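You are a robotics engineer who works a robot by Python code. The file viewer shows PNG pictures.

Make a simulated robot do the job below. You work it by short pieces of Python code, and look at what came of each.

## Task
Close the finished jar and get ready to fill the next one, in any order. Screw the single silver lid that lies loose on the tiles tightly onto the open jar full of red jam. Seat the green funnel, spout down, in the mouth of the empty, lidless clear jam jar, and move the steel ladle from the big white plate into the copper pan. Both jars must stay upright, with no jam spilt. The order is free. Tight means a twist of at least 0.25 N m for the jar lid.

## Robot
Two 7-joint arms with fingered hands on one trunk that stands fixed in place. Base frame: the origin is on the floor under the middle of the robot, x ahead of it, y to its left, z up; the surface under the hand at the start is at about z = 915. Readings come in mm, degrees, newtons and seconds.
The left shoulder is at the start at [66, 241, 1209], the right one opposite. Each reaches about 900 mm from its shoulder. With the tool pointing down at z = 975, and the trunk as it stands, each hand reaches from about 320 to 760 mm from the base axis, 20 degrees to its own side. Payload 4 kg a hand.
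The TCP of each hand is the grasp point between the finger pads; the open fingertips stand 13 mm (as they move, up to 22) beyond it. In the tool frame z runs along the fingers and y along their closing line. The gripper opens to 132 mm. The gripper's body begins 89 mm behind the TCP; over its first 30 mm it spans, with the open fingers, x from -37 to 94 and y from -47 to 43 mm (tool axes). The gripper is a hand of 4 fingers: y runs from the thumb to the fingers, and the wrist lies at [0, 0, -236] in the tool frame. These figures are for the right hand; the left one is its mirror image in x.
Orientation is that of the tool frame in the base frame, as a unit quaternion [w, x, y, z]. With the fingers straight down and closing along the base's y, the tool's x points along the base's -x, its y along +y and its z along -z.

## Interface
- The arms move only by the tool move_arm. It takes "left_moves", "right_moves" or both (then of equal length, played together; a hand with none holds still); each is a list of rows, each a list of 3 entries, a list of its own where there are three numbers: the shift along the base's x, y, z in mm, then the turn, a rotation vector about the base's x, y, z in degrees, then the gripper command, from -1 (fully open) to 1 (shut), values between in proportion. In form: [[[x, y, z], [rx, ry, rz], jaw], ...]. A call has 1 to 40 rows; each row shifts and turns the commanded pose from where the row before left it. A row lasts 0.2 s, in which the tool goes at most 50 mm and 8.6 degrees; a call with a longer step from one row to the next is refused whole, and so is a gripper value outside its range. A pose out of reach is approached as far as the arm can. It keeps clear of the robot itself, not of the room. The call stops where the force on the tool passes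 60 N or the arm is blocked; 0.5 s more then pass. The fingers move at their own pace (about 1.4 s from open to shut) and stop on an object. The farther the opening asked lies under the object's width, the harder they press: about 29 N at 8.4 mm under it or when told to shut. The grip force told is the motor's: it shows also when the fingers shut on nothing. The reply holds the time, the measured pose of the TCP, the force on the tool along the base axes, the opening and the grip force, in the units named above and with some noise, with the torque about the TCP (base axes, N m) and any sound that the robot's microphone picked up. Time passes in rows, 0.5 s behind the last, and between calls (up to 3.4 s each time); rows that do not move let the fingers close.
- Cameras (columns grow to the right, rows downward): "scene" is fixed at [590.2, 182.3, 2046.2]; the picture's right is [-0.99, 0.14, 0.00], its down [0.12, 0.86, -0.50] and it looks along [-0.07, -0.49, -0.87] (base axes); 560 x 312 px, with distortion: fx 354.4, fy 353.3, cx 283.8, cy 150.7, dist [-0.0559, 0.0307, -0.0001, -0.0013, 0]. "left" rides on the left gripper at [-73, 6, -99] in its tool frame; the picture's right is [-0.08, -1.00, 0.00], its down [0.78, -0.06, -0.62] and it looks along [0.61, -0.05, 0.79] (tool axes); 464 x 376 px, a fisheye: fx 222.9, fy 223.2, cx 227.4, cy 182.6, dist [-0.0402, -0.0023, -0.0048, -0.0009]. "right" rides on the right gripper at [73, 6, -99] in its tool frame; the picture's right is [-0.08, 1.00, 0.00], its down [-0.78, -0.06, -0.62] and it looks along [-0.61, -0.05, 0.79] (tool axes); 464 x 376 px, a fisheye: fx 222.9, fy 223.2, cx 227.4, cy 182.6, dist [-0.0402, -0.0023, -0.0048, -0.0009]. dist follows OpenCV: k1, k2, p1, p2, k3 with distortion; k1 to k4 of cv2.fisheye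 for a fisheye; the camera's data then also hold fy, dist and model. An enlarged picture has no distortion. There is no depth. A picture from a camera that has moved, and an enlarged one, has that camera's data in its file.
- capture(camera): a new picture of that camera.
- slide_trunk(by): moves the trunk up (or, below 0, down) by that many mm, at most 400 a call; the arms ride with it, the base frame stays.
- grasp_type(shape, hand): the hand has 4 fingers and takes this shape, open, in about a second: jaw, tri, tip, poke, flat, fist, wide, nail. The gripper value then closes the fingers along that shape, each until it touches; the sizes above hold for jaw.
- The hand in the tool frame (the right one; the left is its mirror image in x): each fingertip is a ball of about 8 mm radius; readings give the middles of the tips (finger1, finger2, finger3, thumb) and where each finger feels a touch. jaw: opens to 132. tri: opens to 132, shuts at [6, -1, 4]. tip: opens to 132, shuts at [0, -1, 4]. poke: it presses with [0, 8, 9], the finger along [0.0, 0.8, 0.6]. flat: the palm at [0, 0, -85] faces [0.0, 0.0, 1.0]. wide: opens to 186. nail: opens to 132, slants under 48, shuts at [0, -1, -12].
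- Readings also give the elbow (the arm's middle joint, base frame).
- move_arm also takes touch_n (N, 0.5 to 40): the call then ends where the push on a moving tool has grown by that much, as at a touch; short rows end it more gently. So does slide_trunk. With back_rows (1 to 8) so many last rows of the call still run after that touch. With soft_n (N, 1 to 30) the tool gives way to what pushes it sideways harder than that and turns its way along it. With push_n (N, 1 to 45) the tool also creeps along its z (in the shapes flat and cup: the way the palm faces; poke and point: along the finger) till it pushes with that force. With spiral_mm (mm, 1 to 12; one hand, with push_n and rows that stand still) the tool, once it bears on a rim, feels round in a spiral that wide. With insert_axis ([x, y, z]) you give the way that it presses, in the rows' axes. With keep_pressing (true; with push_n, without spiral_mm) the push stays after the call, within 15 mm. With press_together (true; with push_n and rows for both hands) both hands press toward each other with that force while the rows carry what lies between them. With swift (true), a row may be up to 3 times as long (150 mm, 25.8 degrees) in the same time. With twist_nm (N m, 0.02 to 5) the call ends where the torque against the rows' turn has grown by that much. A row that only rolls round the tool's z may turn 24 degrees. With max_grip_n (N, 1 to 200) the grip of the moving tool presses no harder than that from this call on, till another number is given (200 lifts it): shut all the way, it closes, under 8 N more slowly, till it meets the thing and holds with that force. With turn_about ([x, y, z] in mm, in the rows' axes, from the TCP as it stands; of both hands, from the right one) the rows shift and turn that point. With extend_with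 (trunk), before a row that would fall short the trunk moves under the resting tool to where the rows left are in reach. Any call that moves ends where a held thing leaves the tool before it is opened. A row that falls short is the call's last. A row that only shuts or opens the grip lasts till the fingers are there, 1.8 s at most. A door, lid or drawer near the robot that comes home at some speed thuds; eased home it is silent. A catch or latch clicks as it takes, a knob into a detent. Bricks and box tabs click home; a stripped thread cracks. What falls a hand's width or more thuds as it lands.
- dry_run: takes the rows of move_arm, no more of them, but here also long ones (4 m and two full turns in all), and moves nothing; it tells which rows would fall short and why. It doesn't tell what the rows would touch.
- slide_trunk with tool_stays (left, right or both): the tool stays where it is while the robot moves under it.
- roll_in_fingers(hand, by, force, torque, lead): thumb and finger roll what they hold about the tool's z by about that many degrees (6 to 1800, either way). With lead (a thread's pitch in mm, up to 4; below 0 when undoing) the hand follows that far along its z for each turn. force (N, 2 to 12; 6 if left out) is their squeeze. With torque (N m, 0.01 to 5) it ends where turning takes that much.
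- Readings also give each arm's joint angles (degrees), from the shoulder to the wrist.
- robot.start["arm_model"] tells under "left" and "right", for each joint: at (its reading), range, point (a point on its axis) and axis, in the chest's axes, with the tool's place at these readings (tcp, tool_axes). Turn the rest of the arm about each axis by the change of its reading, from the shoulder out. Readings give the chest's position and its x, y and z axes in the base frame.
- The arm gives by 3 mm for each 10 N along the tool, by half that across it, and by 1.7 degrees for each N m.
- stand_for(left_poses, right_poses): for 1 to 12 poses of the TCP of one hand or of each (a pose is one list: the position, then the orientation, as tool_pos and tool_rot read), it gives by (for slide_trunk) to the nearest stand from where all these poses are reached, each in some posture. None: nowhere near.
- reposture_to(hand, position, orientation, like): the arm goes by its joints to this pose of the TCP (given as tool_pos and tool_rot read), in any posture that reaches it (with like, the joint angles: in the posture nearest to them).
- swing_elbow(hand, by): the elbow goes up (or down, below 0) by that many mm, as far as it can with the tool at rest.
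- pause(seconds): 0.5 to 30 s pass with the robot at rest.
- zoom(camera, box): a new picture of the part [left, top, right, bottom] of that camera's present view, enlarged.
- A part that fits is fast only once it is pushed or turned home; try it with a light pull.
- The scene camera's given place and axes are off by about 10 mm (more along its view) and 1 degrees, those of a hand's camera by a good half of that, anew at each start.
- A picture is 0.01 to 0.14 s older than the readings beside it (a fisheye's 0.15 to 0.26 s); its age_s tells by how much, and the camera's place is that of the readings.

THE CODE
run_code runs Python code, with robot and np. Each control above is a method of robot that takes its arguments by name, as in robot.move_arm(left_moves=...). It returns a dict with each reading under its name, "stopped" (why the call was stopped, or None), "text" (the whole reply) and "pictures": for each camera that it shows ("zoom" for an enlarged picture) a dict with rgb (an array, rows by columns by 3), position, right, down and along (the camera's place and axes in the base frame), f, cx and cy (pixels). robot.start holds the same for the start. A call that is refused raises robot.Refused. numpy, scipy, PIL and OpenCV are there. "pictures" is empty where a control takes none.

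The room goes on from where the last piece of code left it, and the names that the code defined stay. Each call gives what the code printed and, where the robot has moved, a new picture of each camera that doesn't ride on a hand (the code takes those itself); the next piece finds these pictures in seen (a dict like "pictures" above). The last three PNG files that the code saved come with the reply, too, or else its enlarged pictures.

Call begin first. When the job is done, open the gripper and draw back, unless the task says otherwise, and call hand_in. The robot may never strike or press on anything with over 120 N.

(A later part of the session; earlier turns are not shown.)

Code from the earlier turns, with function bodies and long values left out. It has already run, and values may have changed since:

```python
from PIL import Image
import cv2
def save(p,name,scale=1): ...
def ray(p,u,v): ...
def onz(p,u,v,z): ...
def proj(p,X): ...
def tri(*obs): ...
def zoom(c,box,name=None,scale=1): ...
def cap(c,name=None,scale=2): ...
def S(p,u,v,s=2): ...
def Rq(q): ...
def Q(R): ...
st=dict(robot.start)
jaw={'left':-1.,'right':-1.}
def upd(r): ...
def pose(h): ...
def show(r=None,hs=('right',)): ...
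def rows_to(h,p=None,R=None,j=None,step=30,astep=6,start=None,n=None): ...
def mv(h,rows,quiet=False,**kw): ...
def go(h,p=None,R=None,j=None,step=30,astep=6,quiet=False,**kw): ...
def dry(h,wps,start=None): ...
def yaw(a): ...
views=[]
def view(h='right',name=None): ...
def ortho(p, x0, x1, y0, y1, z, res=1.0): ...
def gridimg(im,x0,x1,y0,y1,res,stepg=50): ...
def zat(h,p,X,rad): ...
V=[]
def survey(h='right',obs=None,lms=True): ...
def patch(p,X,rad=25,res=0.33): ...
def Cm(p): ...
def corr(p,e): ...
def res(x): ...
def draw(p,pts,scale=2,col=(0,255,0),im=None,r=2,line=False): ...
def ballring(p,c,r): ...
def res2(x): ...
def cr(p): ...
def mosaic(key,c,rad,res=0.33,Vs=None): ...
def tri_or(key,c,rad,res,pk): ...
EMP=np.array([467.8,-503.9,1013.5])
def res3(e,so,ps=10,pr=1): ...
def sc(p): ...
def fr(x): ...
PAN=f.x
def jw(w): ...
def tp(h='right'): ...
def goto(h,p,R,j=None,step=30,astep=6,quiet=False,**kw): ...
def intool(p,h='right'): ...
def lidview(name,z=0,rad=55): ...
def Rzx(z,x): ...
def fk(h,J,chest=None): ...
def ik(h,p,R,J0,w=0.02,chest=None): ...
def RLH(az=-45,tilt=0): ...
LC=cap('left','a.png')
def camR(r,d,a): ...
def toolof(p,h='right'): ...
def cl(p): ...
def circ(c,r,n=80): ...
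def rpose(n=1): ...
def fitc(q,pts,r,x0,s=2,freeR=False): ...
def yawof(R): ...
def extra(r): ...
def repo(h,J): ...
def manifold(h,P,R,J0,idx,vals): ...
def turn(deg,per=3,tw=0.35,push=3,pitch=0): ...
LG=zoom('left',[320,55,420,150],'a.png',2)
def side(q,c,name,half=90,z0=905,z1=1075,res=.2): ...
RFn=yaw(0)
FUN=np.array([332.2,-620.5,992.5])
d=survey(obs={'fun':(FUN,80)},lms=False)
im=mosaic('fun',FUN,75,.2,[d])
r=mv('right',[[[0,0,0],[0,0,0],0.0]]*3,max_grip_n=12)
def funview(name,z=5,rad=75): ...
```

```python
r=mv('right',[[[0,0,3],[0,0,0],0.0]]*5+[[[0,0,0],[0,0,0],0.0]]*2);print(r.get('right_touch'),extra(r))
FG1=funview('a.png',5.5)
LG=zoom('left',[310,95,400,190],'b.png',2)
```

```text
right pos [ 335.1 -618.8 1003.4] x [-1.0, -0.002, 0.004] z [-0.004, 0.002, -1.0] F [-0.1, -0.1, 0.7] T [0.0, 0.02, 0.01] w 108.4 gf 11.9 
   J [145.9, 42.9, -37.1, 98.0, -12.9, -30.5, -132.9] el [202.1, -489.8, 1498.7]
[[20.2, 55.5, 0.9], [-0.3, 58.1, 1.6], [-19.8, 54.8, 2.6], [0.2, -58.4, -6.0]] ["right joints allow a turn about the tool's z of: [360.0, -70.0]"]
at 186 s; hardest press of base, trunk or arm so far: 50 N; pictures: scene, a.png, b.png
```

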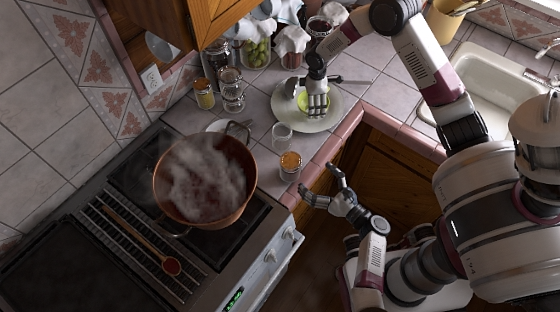

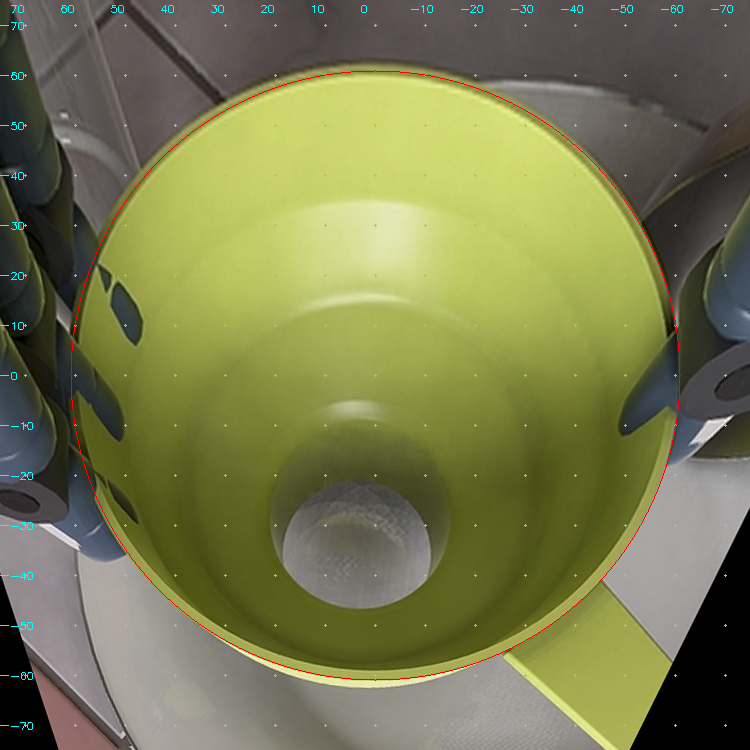

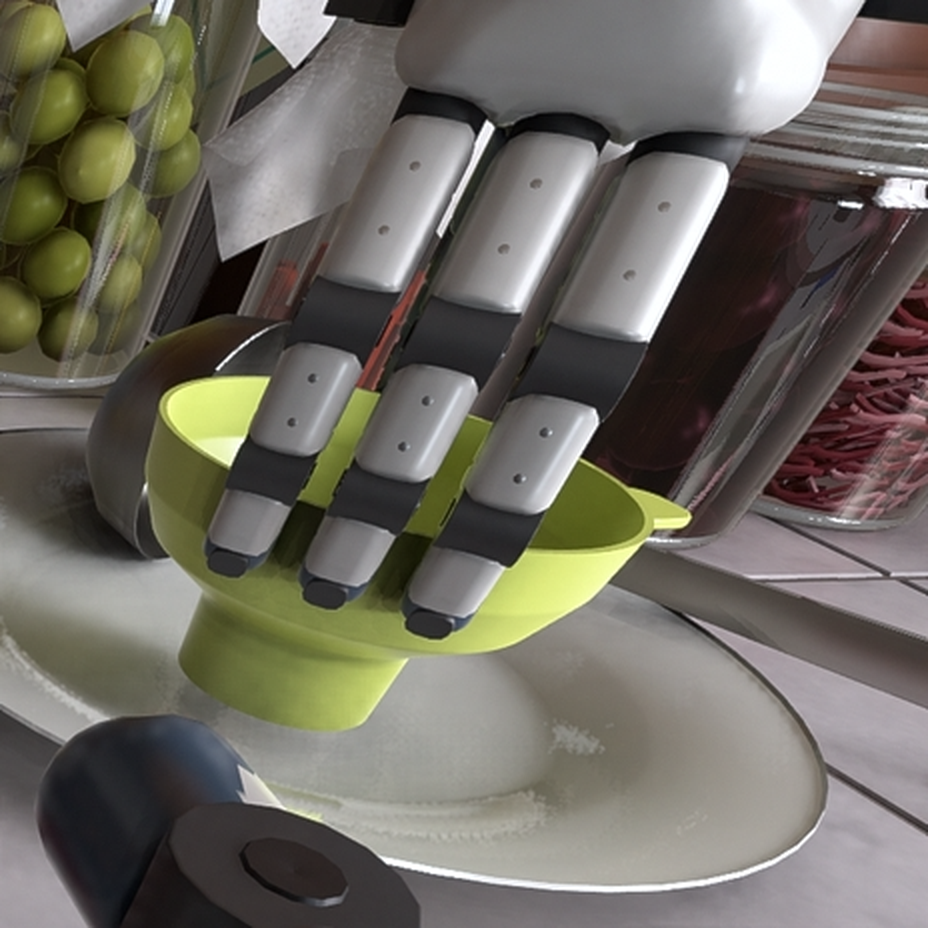

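```python
LH0=zoom('left',[225,85,315,190])
r=goto('right',[334,-619,1108],RFn,step=15);print(extra(r))
r=goto('right',[EMP[0]-.5,EMP[1],1108],RFn,step=15);print(extra(r))
r=goto('right',[EMP[0]-.5,EMP[1],1094],RFn,step=5,touch_n=2);print(extra(r),r.get('right_touch'));print(tp()[0])
FG2=funview('a.png',5.5)
LH=zoom('left',[215,45,335,165],'b.png',2)
side(cl(LH),EMP,'c.png',half=70,z0=980,z1=1110)
```

```text
right pos [ 334.7 -619.7 1109.7] x [-1.0, -0.002, 0.004] z [-0.004, -0.0, -1.0] F [0.1, 0.5, -0.6] T [-0.02, 0.01, -0.02] w 108.4 gf 12.1 
   J [159.4, 34.6, -43.0, 99.3, -12.7, -42.7, -133.1] el [170.5, -451.9, 1558.6]
["right joints allow a turn about the tool's z of: [360.0, -50.0]"]
right pos [ 467.3 -505.2 1105.6] x [-1.0, 0.002, -0.004] z [0.004, -0.002, -1.0] F [0.5, -0.1, -0.5] T [0.01, 0.04, 0.01] w 108.0 gf 12.4 
   J [144.1, 22.8, -23.4, 94.4, -4.5, -43.8, -118.8] el [258.5, -384.2, 1548.1]
["right joints allow a turn about the tool's z of: [340.0, -90.0]"]
right pos [ 470.8 -503.6 1094. ] x [-1.0, 0.002, -0.006] z [0.006, -0.002, -1.0] F [0.3, 0.2, -0.7] T [-0.03, -0.01, 0.01] w 107.5 gf 12.2 
   J [142.6, 23.3, -22.7, 94.5, -4.6, -42.2, -118.6] el [261.5, -386.2, 1542.5]
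["right joints allow a turn about the tool's z of: [340.0, -90.0]"] [[20.0, 55.5, 1.2], [-0.5, 57.8, 1.0], [-20.2, 54.1, 4.5], [-0.3, -58.5, -7.5]]
[ 468.  -503.  1094.2]
at 192 s; hardest press of base, trunk or arm so far: 50 N; pictures: scene, a.png, b.png, c.png
```

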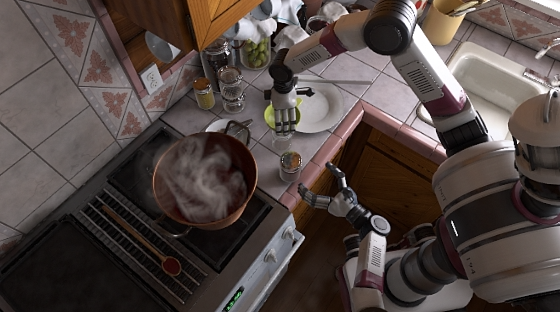

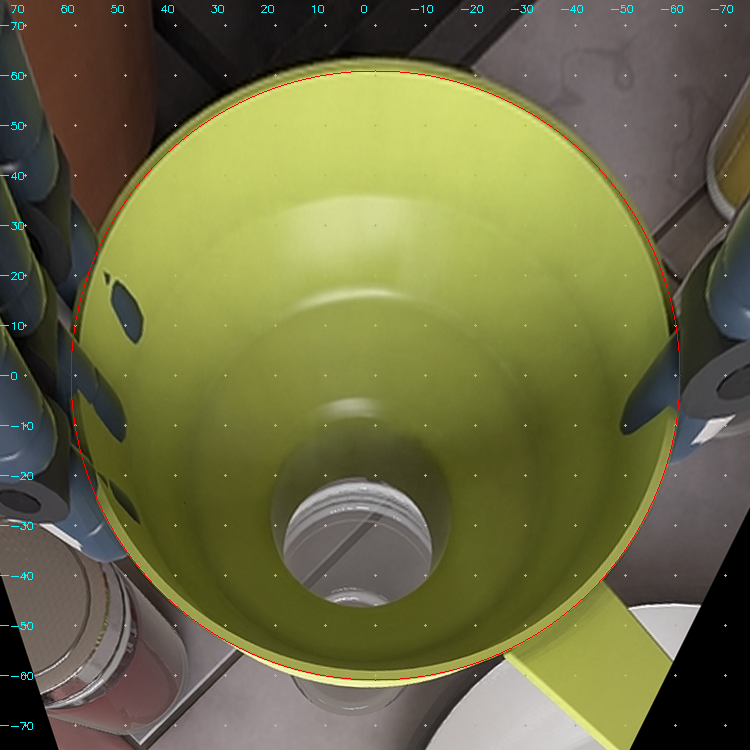

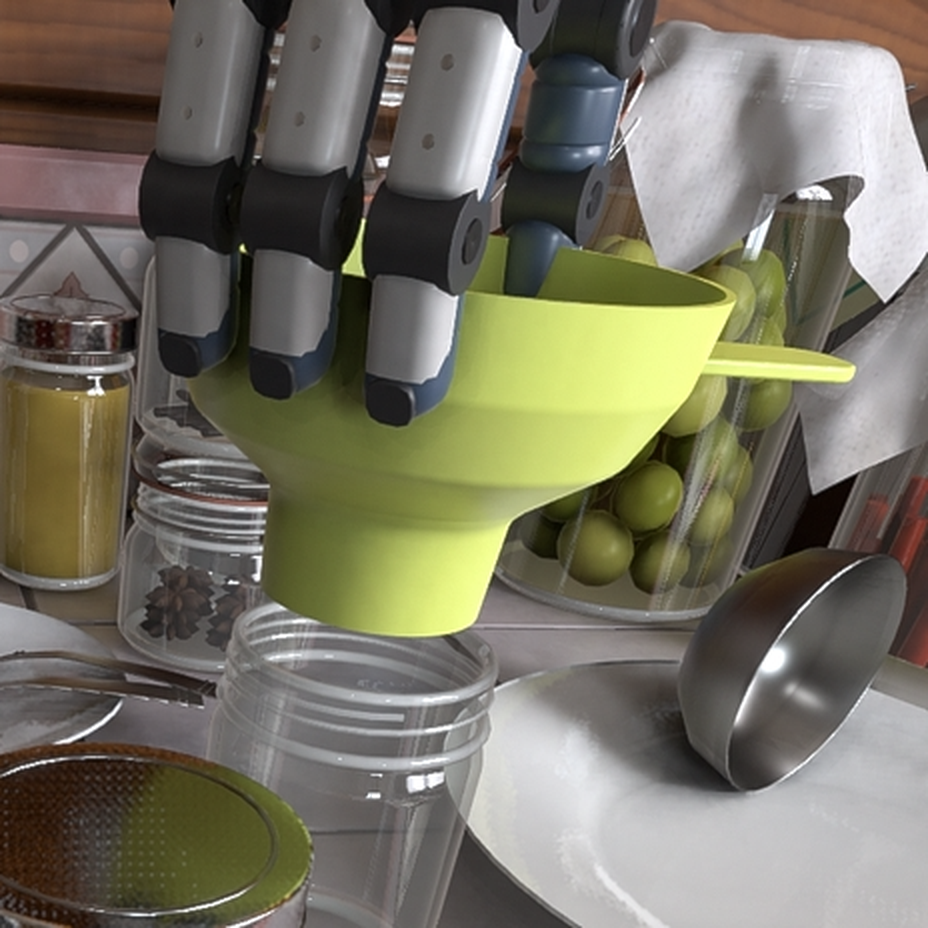

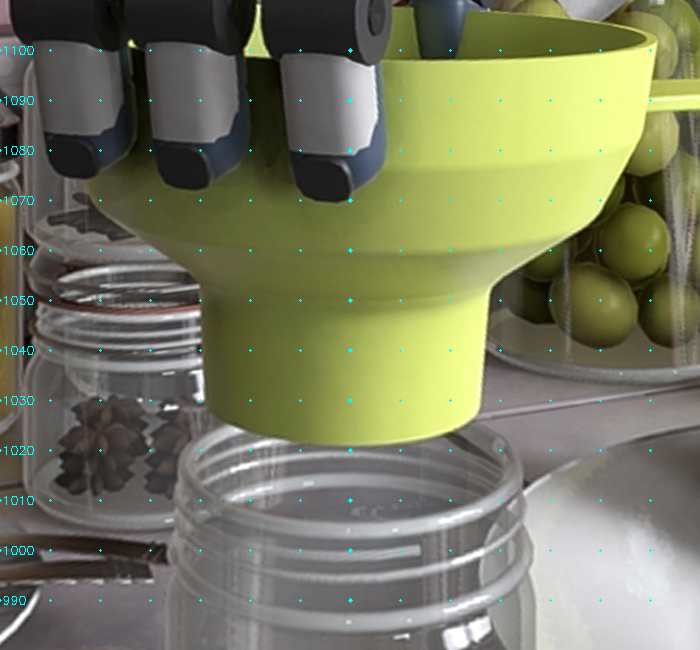

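```python
r=mv('right',[[[-1.2,-0.5,-3],[0,0,0],0.0]],quiet=True)
r=mv('right',[[[0,0,-1.5],[0,0,0],0.0]]*28,touch_n=1.5);print(extra(r),r.get('right_touch'));print(tp()[0])
FG3=funview('a.png',5.5)
LH=zoom('left',[215,65,335,185],'b.png',2)
side(cl(LH),EMP,'c.png',half=70,z0=960,z1=1090)
```

```text
right pos [ 468.1 -503.5 1055.2] x [-1.0, 0.002, -0.006] z [0.006, -0.002, -1.0] F [0.9, 0.2, 0.3] T [-0.04, 0.03, 0.02] w 107.4 gf 12.5 
   J [138.2, 25.1, -21.2, 94.5, -5.0, -37.8, -118.3] el [275.7, -398.1, 1524.1]
STOPPED stopped in row 25 (right hand): the force on the tool changed by as much as was asked; the commanded pose now lies on the row's line, as far along as the tool got
["right joints allow a turn about the tool's z of: [340.0, -90.0]", "stopped in row 25 (right hand): the force on the tool changed by as much as was asked; the commanded pose now lies on the row's line, as far along as the tool got"] [[20.1, 54.6, 2.4], [0.4, 58.3, 0.1], [-20.0, 53.8, 5.2], [0.5, -58.0, -7.3]]
[ 466.2 -503.9 1054.8]
at 198 s; hardest press of base, trunk or arm so far: 50 N; pictures: scene, a.png, b.png, c.png
```

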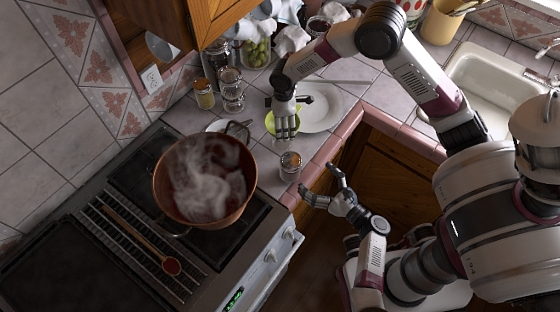

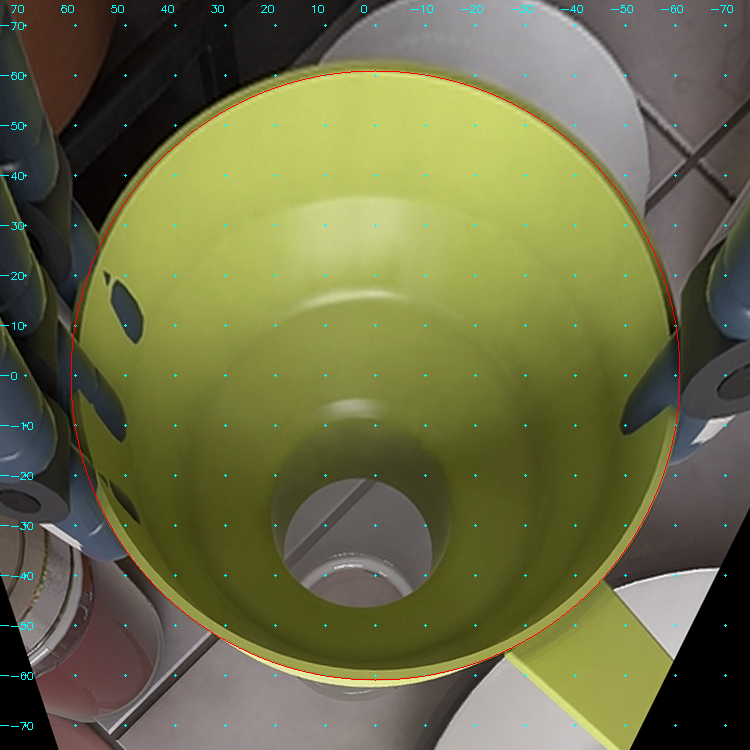

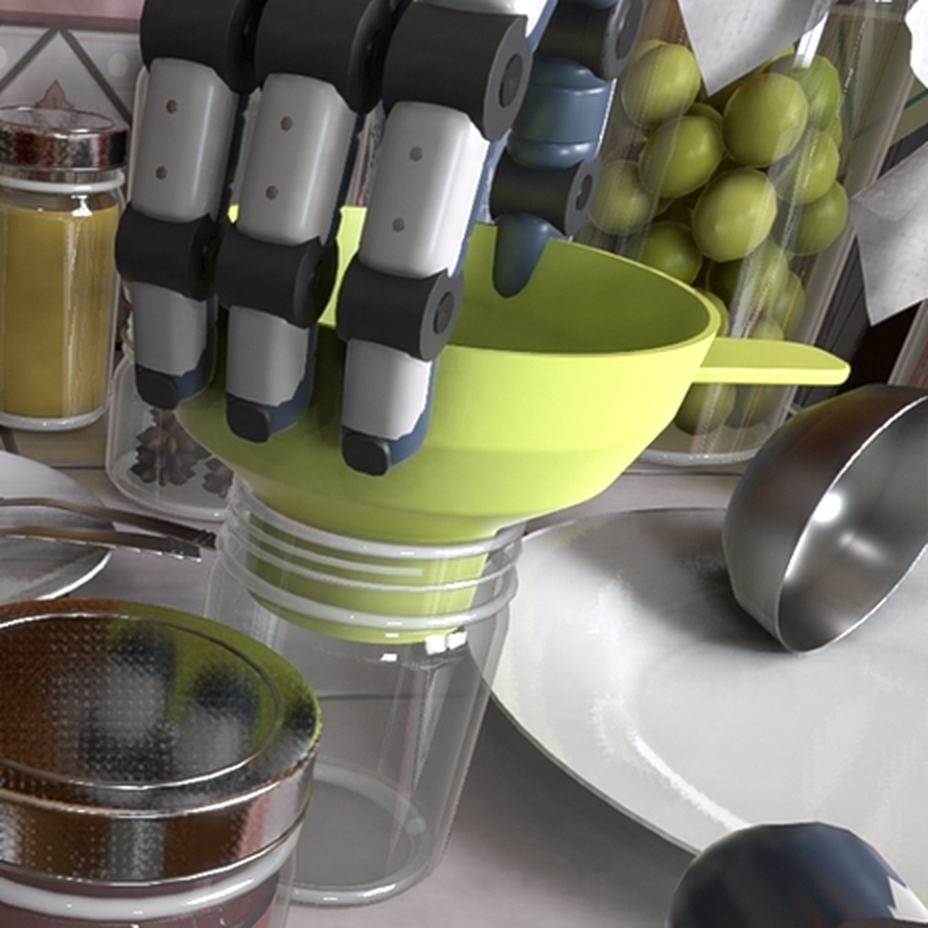

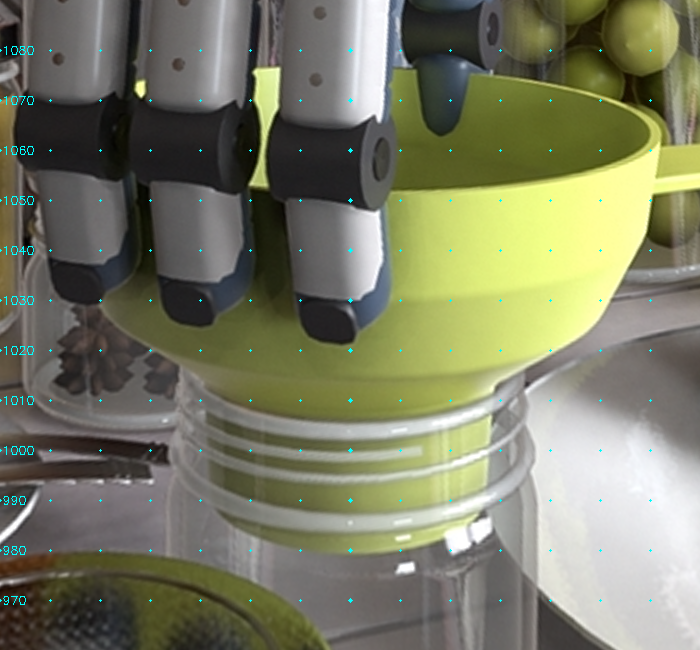

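```python
r=mv('right',[[[0,0,0],[0,0,0],-0.6]]*4);print(extra(r))
r=mv('right',[[[0,0,6],[0,0,0],-0.6]]*5+[[[0,0,15],[0,0,0],-0.6]]*4,touch_n=3);print(extra(r))
LH=zoom('left',[215,65,335,185])
side(cl(LH),EMP,'c.png',half=70,z0=960,z1=1090)
cap('right','b.png')
```

```text
right pos [ 468.1 -503.6 1055.1] x [-1.0, 0.002, -0.006] z [0.006, -0.002, -1.0] F [-0.1, -0.5, -0.4] T [0.01, 0.0, 0.0] w 147.9 gf 0.1 
   J [138.3, 25.1, -21.2, 94.6, -5.0, -37.8, -118.4] el [275.7, -398.1, 1524.1]
["right joints allow a turn about the tool's z of: [340.0, -90.0]"]
right pos [ 467.3 -504.  1146.4] x [-1.0, 0.002, -0.006] z [0.006, -0.002, -1.0] F [-0.6, 0.7, 0.4] T [-0.02, 0.01, -0.01] w 147.9 gf 0.0 
   J [148.5, 21.9, -23.6, 93.5, -6.1, -48.9, -117.4] el [241.1, -377.7, 1568.2]
["right joints allow a turn about the tool's z of: [340.0, -90.0]"]
at 205 s; hardest press of base, trunk or arm so far: 50 N; pictures: scene, c.png, b.png
```

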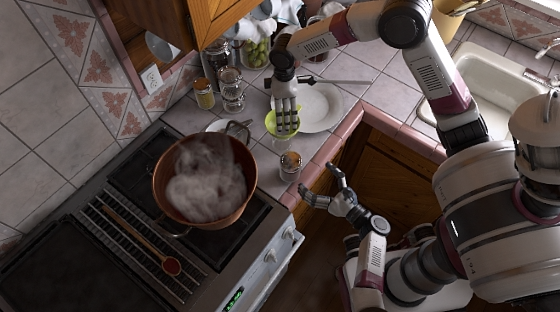

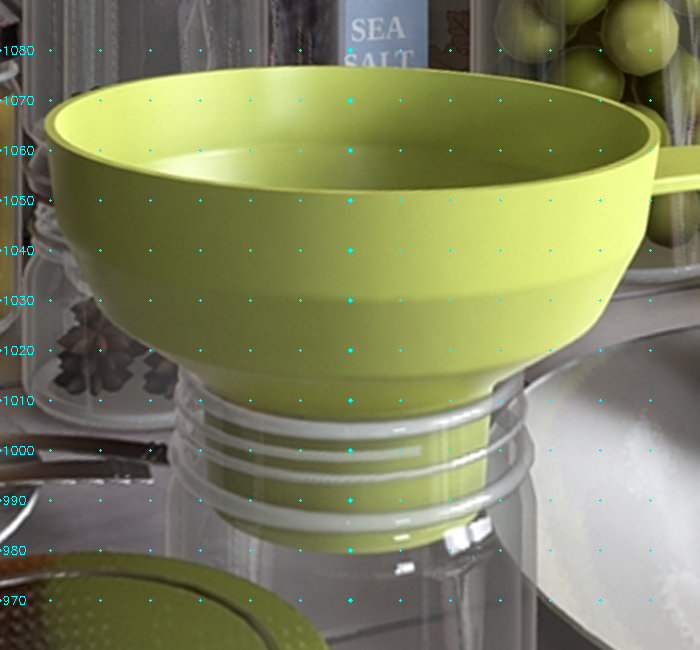

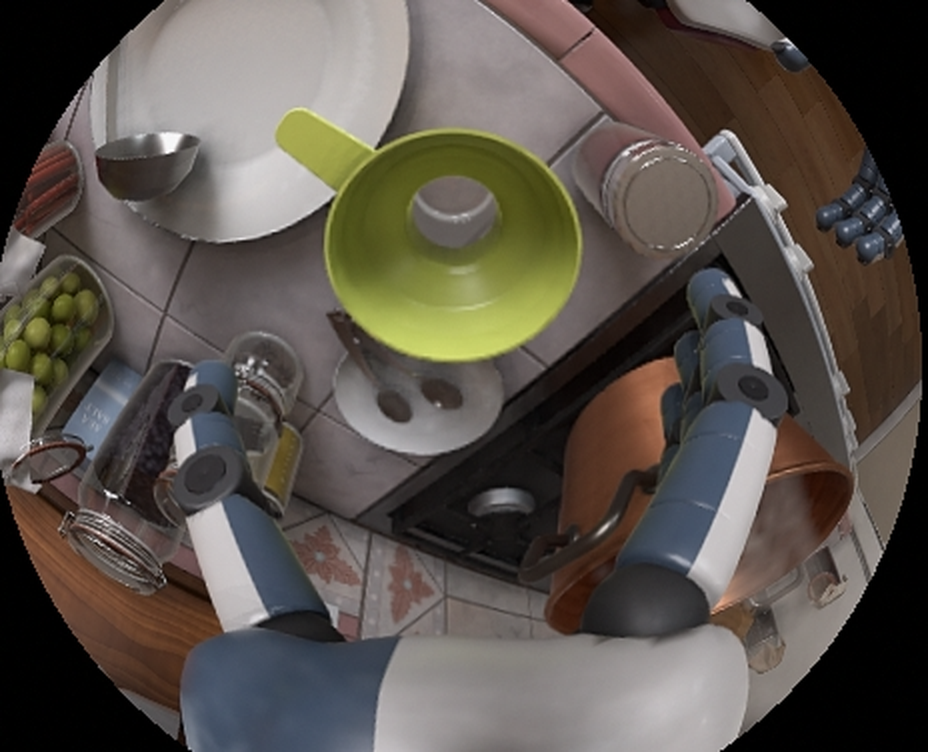

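```python
dry('right',[([330,-600,1150],yaw(0)),([200,-680,1100],yaw(-8)),([150,-780,1080],yaw(-8)),([150,-752,945],yaw(-8))])
r=goto('right',[330,-600,1150],yaw(0),quiet=True);print(extra(r))
r=upd(robot.grasp_type(shape='jaw',hand='right'));jaw['right']=-1
HO={'h1':((70,-745,935),55),'h2':((170,-758,935),65),'h3':((290,-775,940),65),'bowl':((385,-735,965),70)}
n1=len(V)
r=goto('right',[180,-660,1080],yaw(-8));print(extra(r));d=survey(obs=HO,lms=False);save(d['full'],'a.png',2)
r=goto('right',[150,-760,1080],yaw(-8));print(extra(r));d=survey(obs=HO,lms=False);save(d['full'],'b.png',2)
```

```text
4 every row is in reach
right fingertips at the last pose, as now bent (base frame): [[139.0, -667.0, 944.0], [162.0, -670.0, 945.0], [184.0, -673.0, 944.0], [139.0, -834.0, 946.0]]
["right joints allow a turn about the tool's z of: [360.0, -50.0]"]
right pos [ 179.3 -661.  1078.9] x [-0.991, 0.134, -0.004] z [0.004, -0.0, -1.0] F [-0.7, 0.9, 0.0] T [0.04, 0.0, 0.02] w 131.8 gf 0.0 
   J [169.9, 37.7, -68.2, 107.8, -6.1, -33.6, -150.0] el [105.6, -475.3, 1562.9]
["right joints allow a turn about the tool's z of: [360.0, -20.0]"]
right pos [ 151.9 -759.  1080.4] x [-0.99, 0.142, -0.002] z [0.002, -0.0, -1.0] F [0.1, -0.5, -0.3] T [0.0, -0.02, 0.01] w 131.8 gf 0.0 
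   J [167.7, 48.1, -73.6, 84.9, 0.2, -46.0, -161.1] el [101.0, -516.7, 1514.9]
["right joints allow a turn about the tool's z of: [360.0, -10.0]"]
at 211 s; hardest press of base, trunk or arm so far: 50 N; pictures: scene, a.png, b.png
```

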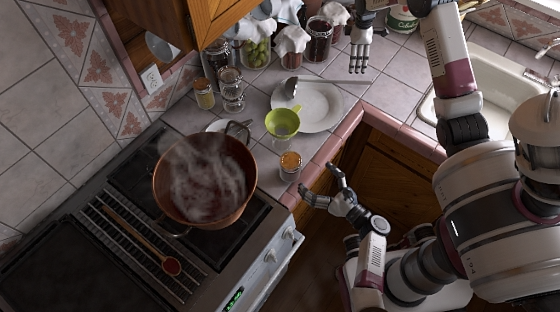

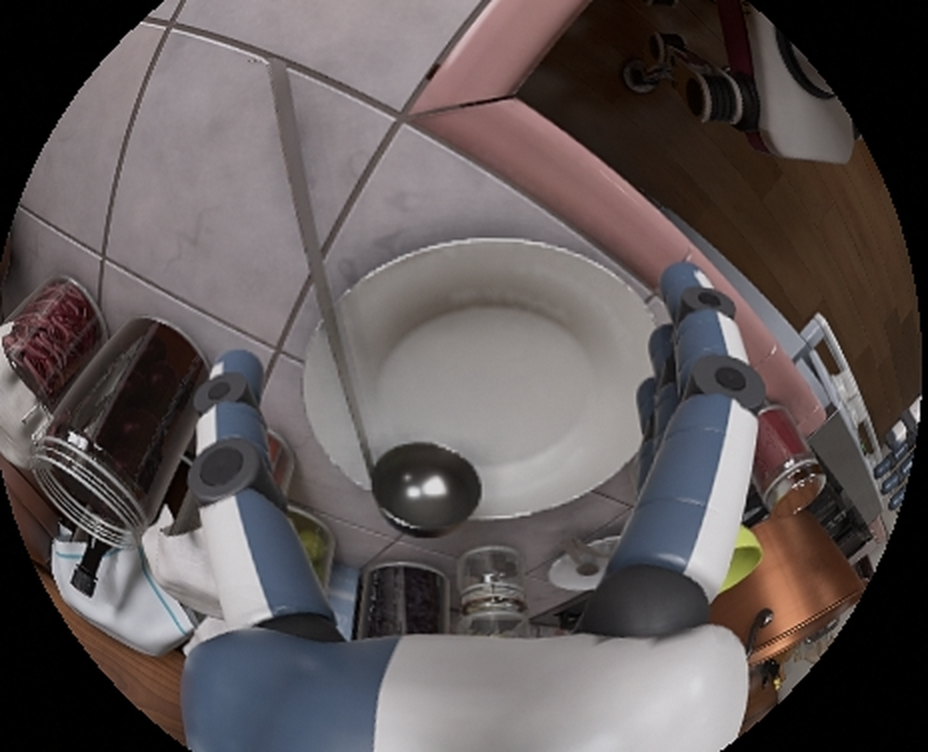

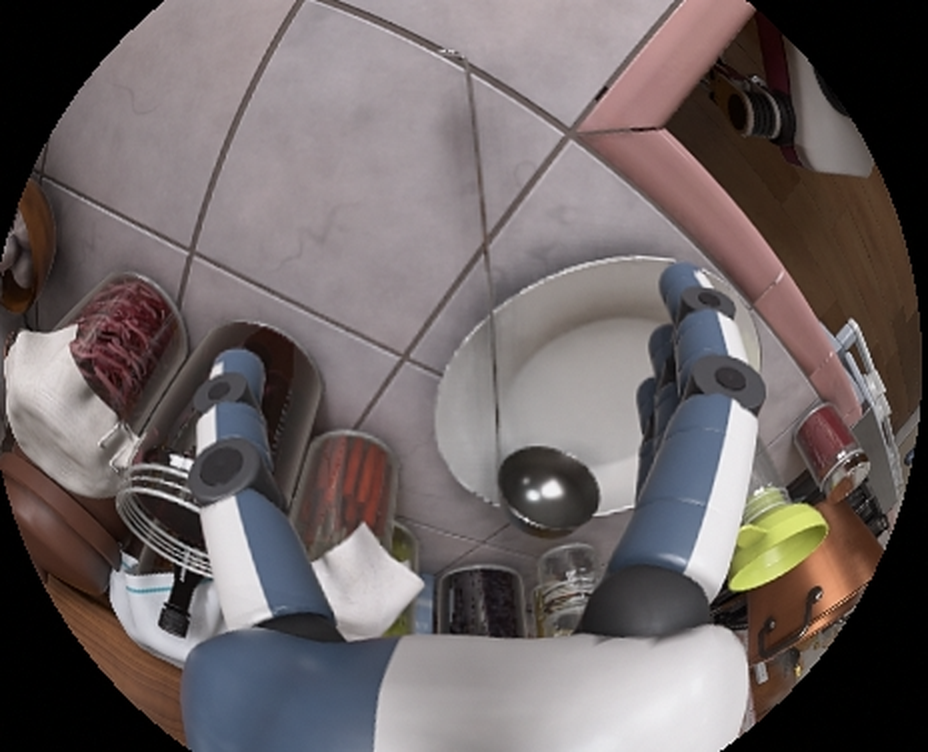

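```python
def multi_ortho(d,keys,B,z,res):
    out=ortho(cr(d['full']),*B,z,res)
    for k in keys:
        if d.get(k) is None: continue
        im=ortho(cr(d[k]),*B,z,res);m=cv2.erode((im.sum(2)>0).astype(np.uint8),np.ones((5,5)))>0;out[m]=im[m]
    return out
B=(10,440,-810,-670)
ims=[gridimg(multi_ortho(V[i],list(HO),B,z,.4),*B,.4,20) for i,z in ((n1,940),(n1+1,940),(n1+1,960))]
Image.fromarray(np.hstack(ims)).save('a.png')
for i in (n1,n1+1): print(cr(V[i]['full'])['position'])
```

```text
[  94.9 -641.7 1184.8]
[  65.9 -739.7 1186. ]
at 211 s; hardest press of base, trunk or arm so far: 50 N; pictures: a.png
```

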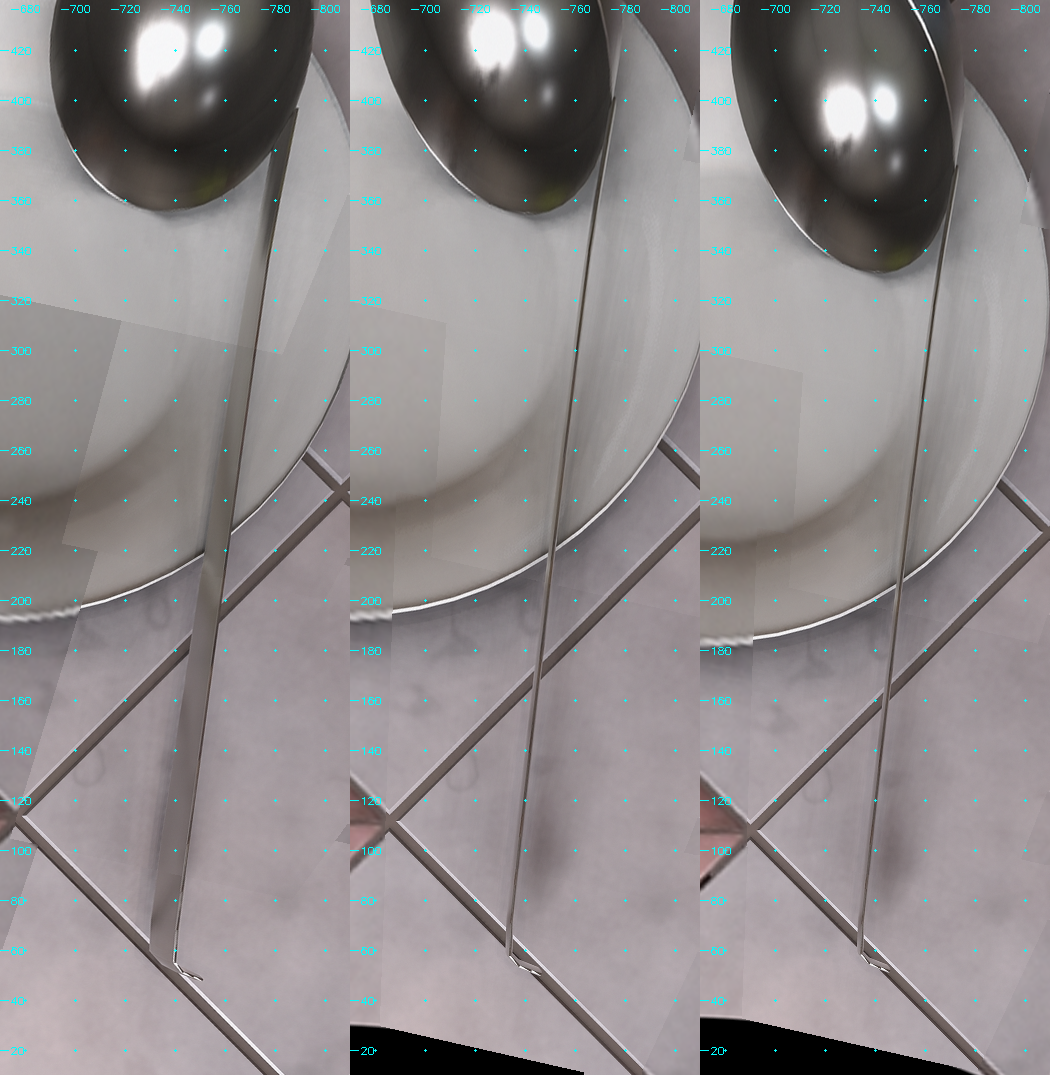

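```python
def hy(x): return -733.6-(x-60)*0.1075-np.maximum(x-220,0)*0.03
def vplane(q,x0=20,x1=440,z0=900,z1=1020,res=.33):
    X,Z=np.meshgrid(np.arange(x1,x0,-res),np.arange(z1,z0,-res))
    uv=proj(q,np.stack([X.ravel(),hy(X.ravel()),Z.ravel()],1)).reshape(X.shape+(2,)).astype(np.float32)
    im=cv2.remap(q['rgb'].astype(np.uint8),uv[...,0],uv[...,1],cv2.INTER_CUBIC)
    for z in range(z0+10,z1,10):
        r_=int((z1-z)/res);cv2.putText(im,str(z),(2,r_+4),0,.4,(0,255,255),1)
        for x in range(x0,x1,20): cv2.circle(im,(int((x1-x)/res),r_),1,(0,255,255),-1)
    for x in range(x0,x1,20): cv2.putText(im,str(x),(int((x1-x)/res)-10,10),0,.4,(0,255,255),1)
    return im
LZ=zoom('left',[325,95,450,200],'b.png',2)
SZ=zoom('scene',[280,65,380,110])
Image.fromarray(np.vstack([vplane(cl(LZ)),vplane(sc(SZ)),vplane(cr(V[0]['hend']))])).save('a.png')
```

```text
at 211 s; hardest press of base, trunk or arm so far: 50 N; pictures: b.png, a.png
```

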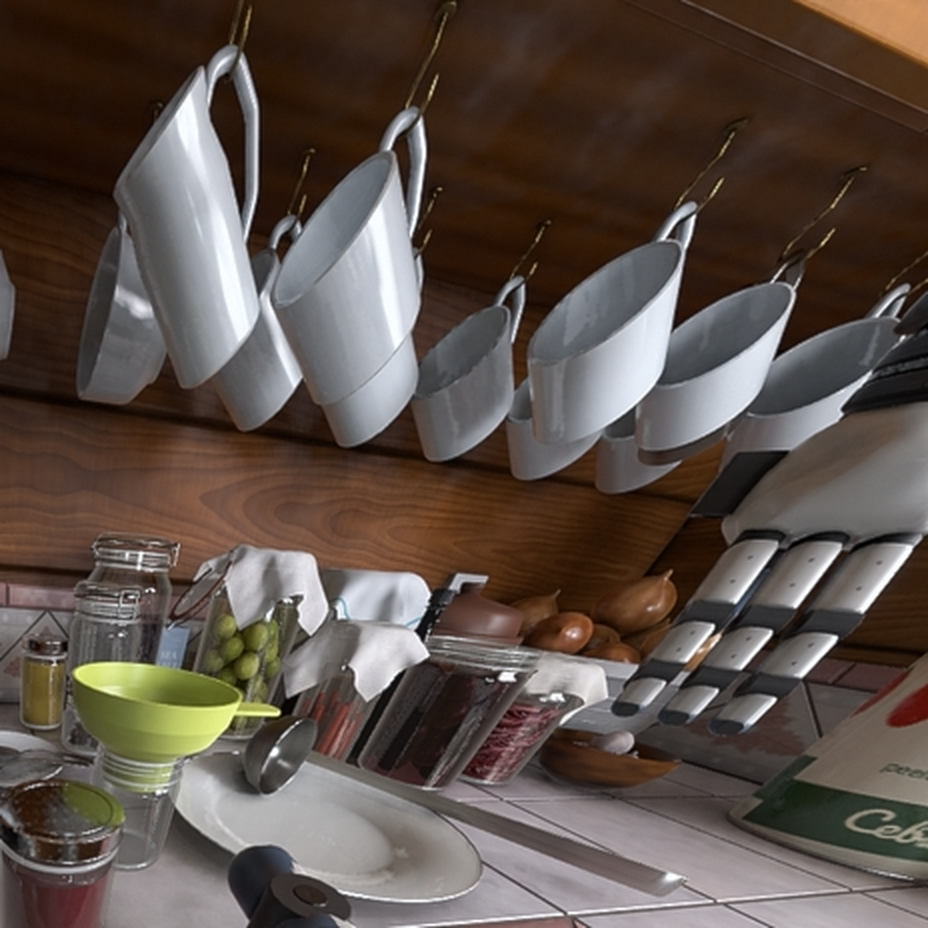

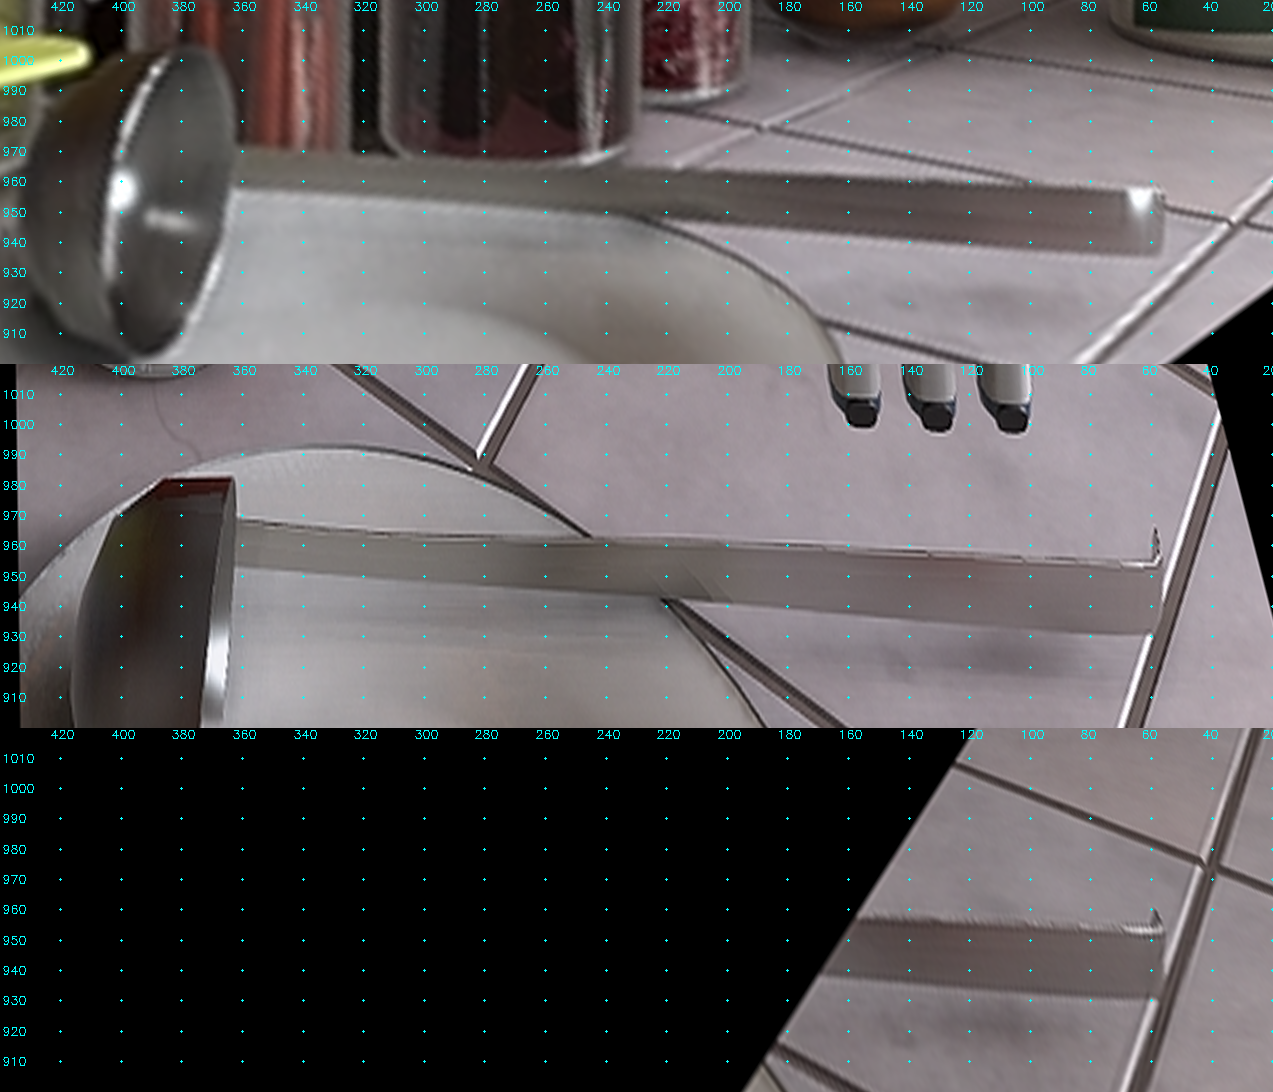

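```python
LP=cap('left')
ims=[]
for p in (LP,LC):
    q=cl(p);im=draw(q,circ([PAN[0],PAN[1],PAN[3]],PAN[2]),line=True)
    for z,r_,c in ((945,115,(255,0,0)),(945,125,(255,255,0)),(960,120,(0,255,255))): im=draw(q,circ([PAN[0],PAN[1],z],r_),im=im,line=True,col=c)
    ims.append(im[:500,:500])
q=cr(views[1]);im=draw(q,circ([PAN[0],PAN[1],PAN[3]],PAN[2]),line=True)
for z,r_,c in ((945,115,(255,0,0)),(945,125,(255,255,0)),(960,120,(0,255,255))): im=draw(q,circ([PAN[0],PAN[1],z],r_),im=im,line=True,col=c)
ims.append(im[250:750,400:900])
Image.fromarray(np.hstack(ims)).save('a.png')
```

```text
at 211 s; hardest press of base, trunk or arm so far: 50 N; pictures: a.png
```

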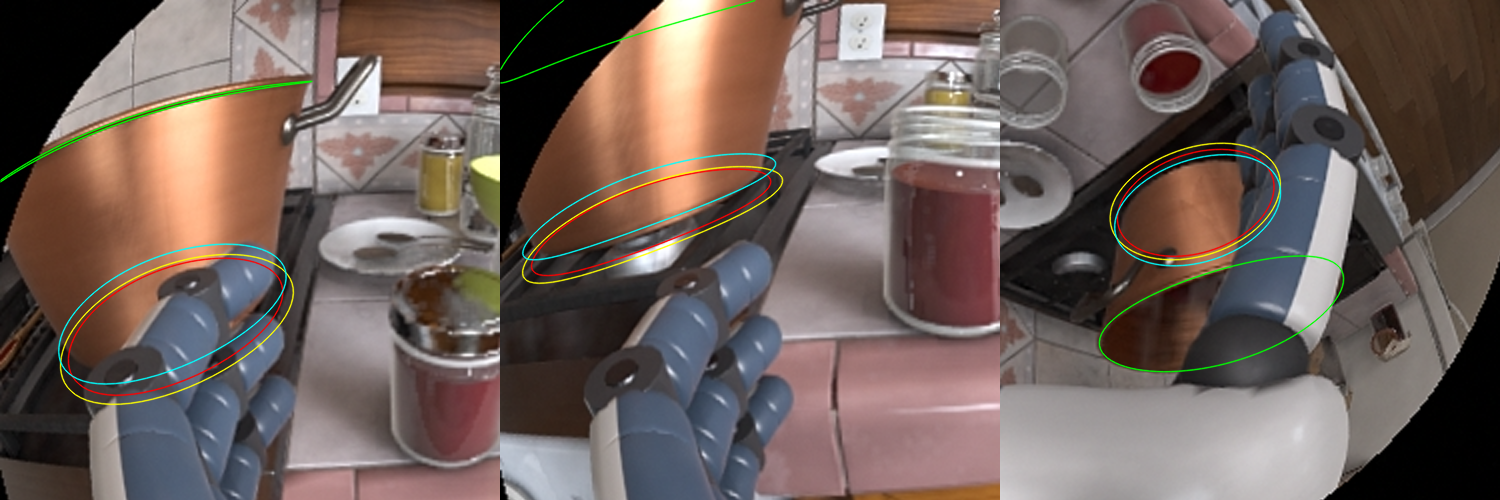

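```python
RP=RLH(-58,0)
dry('left',[([400,-150,1130],RP),([500,70,1200],RP)])
r=goto('left',[400,-150,1130],RP,quiet=True);print(extra(r))
r=goto('left',[500,70,1200],RP);print(extra(r))
def RLad(psi,al,ro):
    p,a,r_=np.radians([psi,al,ro]);b=np.array([np.cos(a)*np.cos(p),np.cos(a)*np.sin(p),-np.sin(a)]);l=np.array([-np.sin(p),np.cos(p),0]);dn=np.cross(l,b)
    return Rzx(np.cos(r_)*dn+np.sin(r_)*l,-b)
WP=[([125,-740.6,1020],(-6.2,-3.5,0)),([125,-740.6,952],(-6.2,-3.5,0)),([125,-735,1030],(-6.2,-3.5,0)),([190,-660,1120],(-6,-3,10)),([250,-560,1190],(-6,0,30)),([350,-420,1280],(-12,12,55)),([500,-250,1360],(-30,38,85)),([600,-176,1360],(-45,50,90)),([600,-176,1160],(-45,50,90))]
J=np.array(st['right_joint angles'])
for P,a in WP:
    R=RLad(*a);J,e=ik('right',np.array(P,float),R,J);pts=fk('right',J)[0];C=np.array(P)+R.apply([-243,45,0])
    print(P,J,round(e,1),'el',pts[3],'wr',pts[5],'bowl',C,round(C[0]-C[1]))
dry('right',[(P,RLad(*a)) for P,a in WP])
cap('left','a.png')
```

```text
2 every row is in reach
left fingertips at the last pose, as now bent (base frame): [[553.0, 97.0, 1224.0], [553.0, 97.0, 1201.0], [552.0, 96.0, 1178.0], [450.0, 33.0, 1201.0]]
["left joints allow a turn about the tool's z of: [130.0, -300.0]"]
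left pos [ 501.    70.1 1199.5] x [-0.001, -0.004, -1.0] z [0.531, -0.848, 0.003] F [0.5, -0.1, 0.5] T [0.01, 0.02, -0.01] w 102.8 gf 0.1 
   J [98.7, 61.5, 58.1, 128.1, -77.1, 23.7, 67.0] el [236.9, 533.7, 1322.5]
["left joints allow a turn about the tool's z of: [250.0, -280.0]"]
[125, -740.6, 1020] [ 170.    51.7  -78.4   91.6    6.8  -35.5 -172. ] 1.1 el [  89.3 -529.2 1494. ] wr [ 112.3 -739.1 1256. ] bowl [ 371.  -722.1 1034.8] 1093
[125, -740.6, 952] [ 168.4   60.7  -76.    88.5    5.7  -29.5 -172. ] 0.0 el [  86.1 -555.2 1446.5] wr [ 110.7 -739.  1187.9] bowl [ 371.  -722.1  966.8] 1093
[125, -735, 1030] [ 170.    49.7  -78.5   93.2    7.1  -35.7 -172. ] 1.6 el [  90.9 -522.8 1503.4] wr [ 113.1 -733.6 1266. ] bowl [ 371.  -716.5 1044.8] 1087
[190, -660, 1120] [ 168.4   36.1  -71.2   98.7    8.5  -52.1 -164.9] 0.0 el [ 112.4 -467.3 1561.3] wr [ 173.6 -699.5 1352.5] bowl [ 435.6 -641.2 1140.5] 1077
[250, -560, 1190] [ 167.2   31.2  -62.    97.2   12.6  -76.  -155.7] 0.0 el [ 126.3 -442.4 1577.9] wr [ 237.6 -677.5 1394.7] bowl [ 495.7 -546.6 1212.5] 1042
[350, -420, 1280] [ 162.4   26.5  -46.1   97.2   31.   -96.1 -131.1] 0.0 el [ 160.7 -414.5 1585.2] wr [ 337.3 -615.2 1412.6] bowl [ 595.4 -445.8 1265.5] 1041
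[500, -250, 1360] [ 161.3   22.   -24.4  113.7   77.4  -81.  -101. ] 0.0 el [ 177.2 -382.  1596.4] wr [ 393.3 -460.3 1376.3] bowl [ 691.7 -356.1 1245.7] 1048
[600, -176, 1360] [ 154.6   13.    -9.1  116.6  112.5  -66.7 -100.9] 0.0 el [ 220.8 -323.3 1596.5] wr [ 432.9 -343.2 1360. ] bowl [ 734.8 -310.8 1202.8] 1046
[600, -176, 1160] [ 123.6   17.1   -4.7  111.4  117.   -80.3 -123. ] 0.0 el [ 339.7 -344.7 1464.3] wr [ 432.9 -343.2 1160. ] bowl [ 734.8 -310.8 1002.8] 1046
9 every row is in reach
right fingertips at the last pose, as now bent (base frame): [[632.0, -203.0, 1225.0], [643.0, -213.0, 1207.0], [654.0, -223.0, 1189.0], [562.0, -133.0, 1111.0]]
at 215 s; hardest press of base, trunk or arm so far: 50 N; pictures: scene, a.png
```

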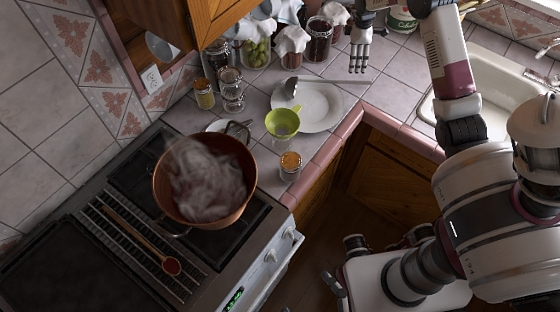

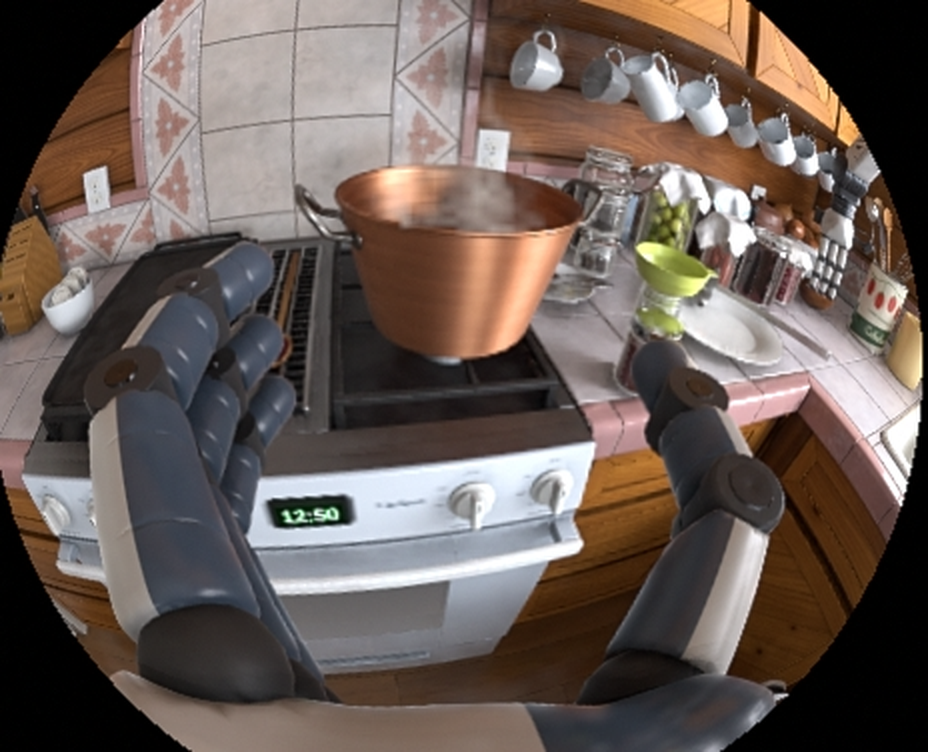

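```python
RG=RLad(-6.2,-3.5,0);G=np.array([132,hy(132),947.5]);PG=G-RG.apply([0,-1,4.5]);print(PG)
r=goto('right',PG-RG.apply([0,0,90]),RG,jw(50));print(extra(r))
r=goto('right',PG-RG.apply([0,0,32]),RG,step=10,touch_n=3);print(extra(r));print(tp()[0],(tp()[1]*RG.inv()).as_rotvec(degrees=True))
def hview(name,z=-22):
    p=zoom('right',[150,30,310,260]);q=intool(p);b=(-80,120,-50,50)
    im=gridimg(ortho(q,*b,z,.25),*b,.25,10)
    Image.fromarray(np.hstack([im,cv2.resize(p['rgb'].astype(np.uint8),(800,800))])).save(name);return p
hview('a.png',-27)
```

```text
[ 131.8 -740.3  952. ]
right pos [ 128.1 -739.1 1041.1] x [-0.992, 0.11, -0.056] z [0.056, -0.005, -0.998] F [0.6, -0.1, -0.1] T [0.01, -0.04, 0.01] w 96.1 gf 0.0 
   J [169.7, 48.8, -78.5, 92.4, 7.7, -37.4, -172.3] el [93.6, -520.0, 1506.8]
["right joints allow a turn about the tool's z of: [360.0, 0.0]"]
right pos [ 130.3 -739.7  986.2] x [-0.993, 0.098, -0.062] z [0.062, -0.003, -0.998] F [0.0, -0.5, 0.4] T [0.0, -0.01, 0.02] w 49.9 gf 0.1 
   J [168.7, 56.3, -76.2, 90.1, 6.3, -32.2, -172.0] el [90.0, -544.5, 1469.7]
["right joints allow a turn about the tool's z of: [360.0, 0.0]"]
[ 130.6 -740.4  984.2] [ 0.  -0.   0.5]
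at 219 s; hardest press of base, trunk or arm so far: 50 N; pictures: scene, a.png
```

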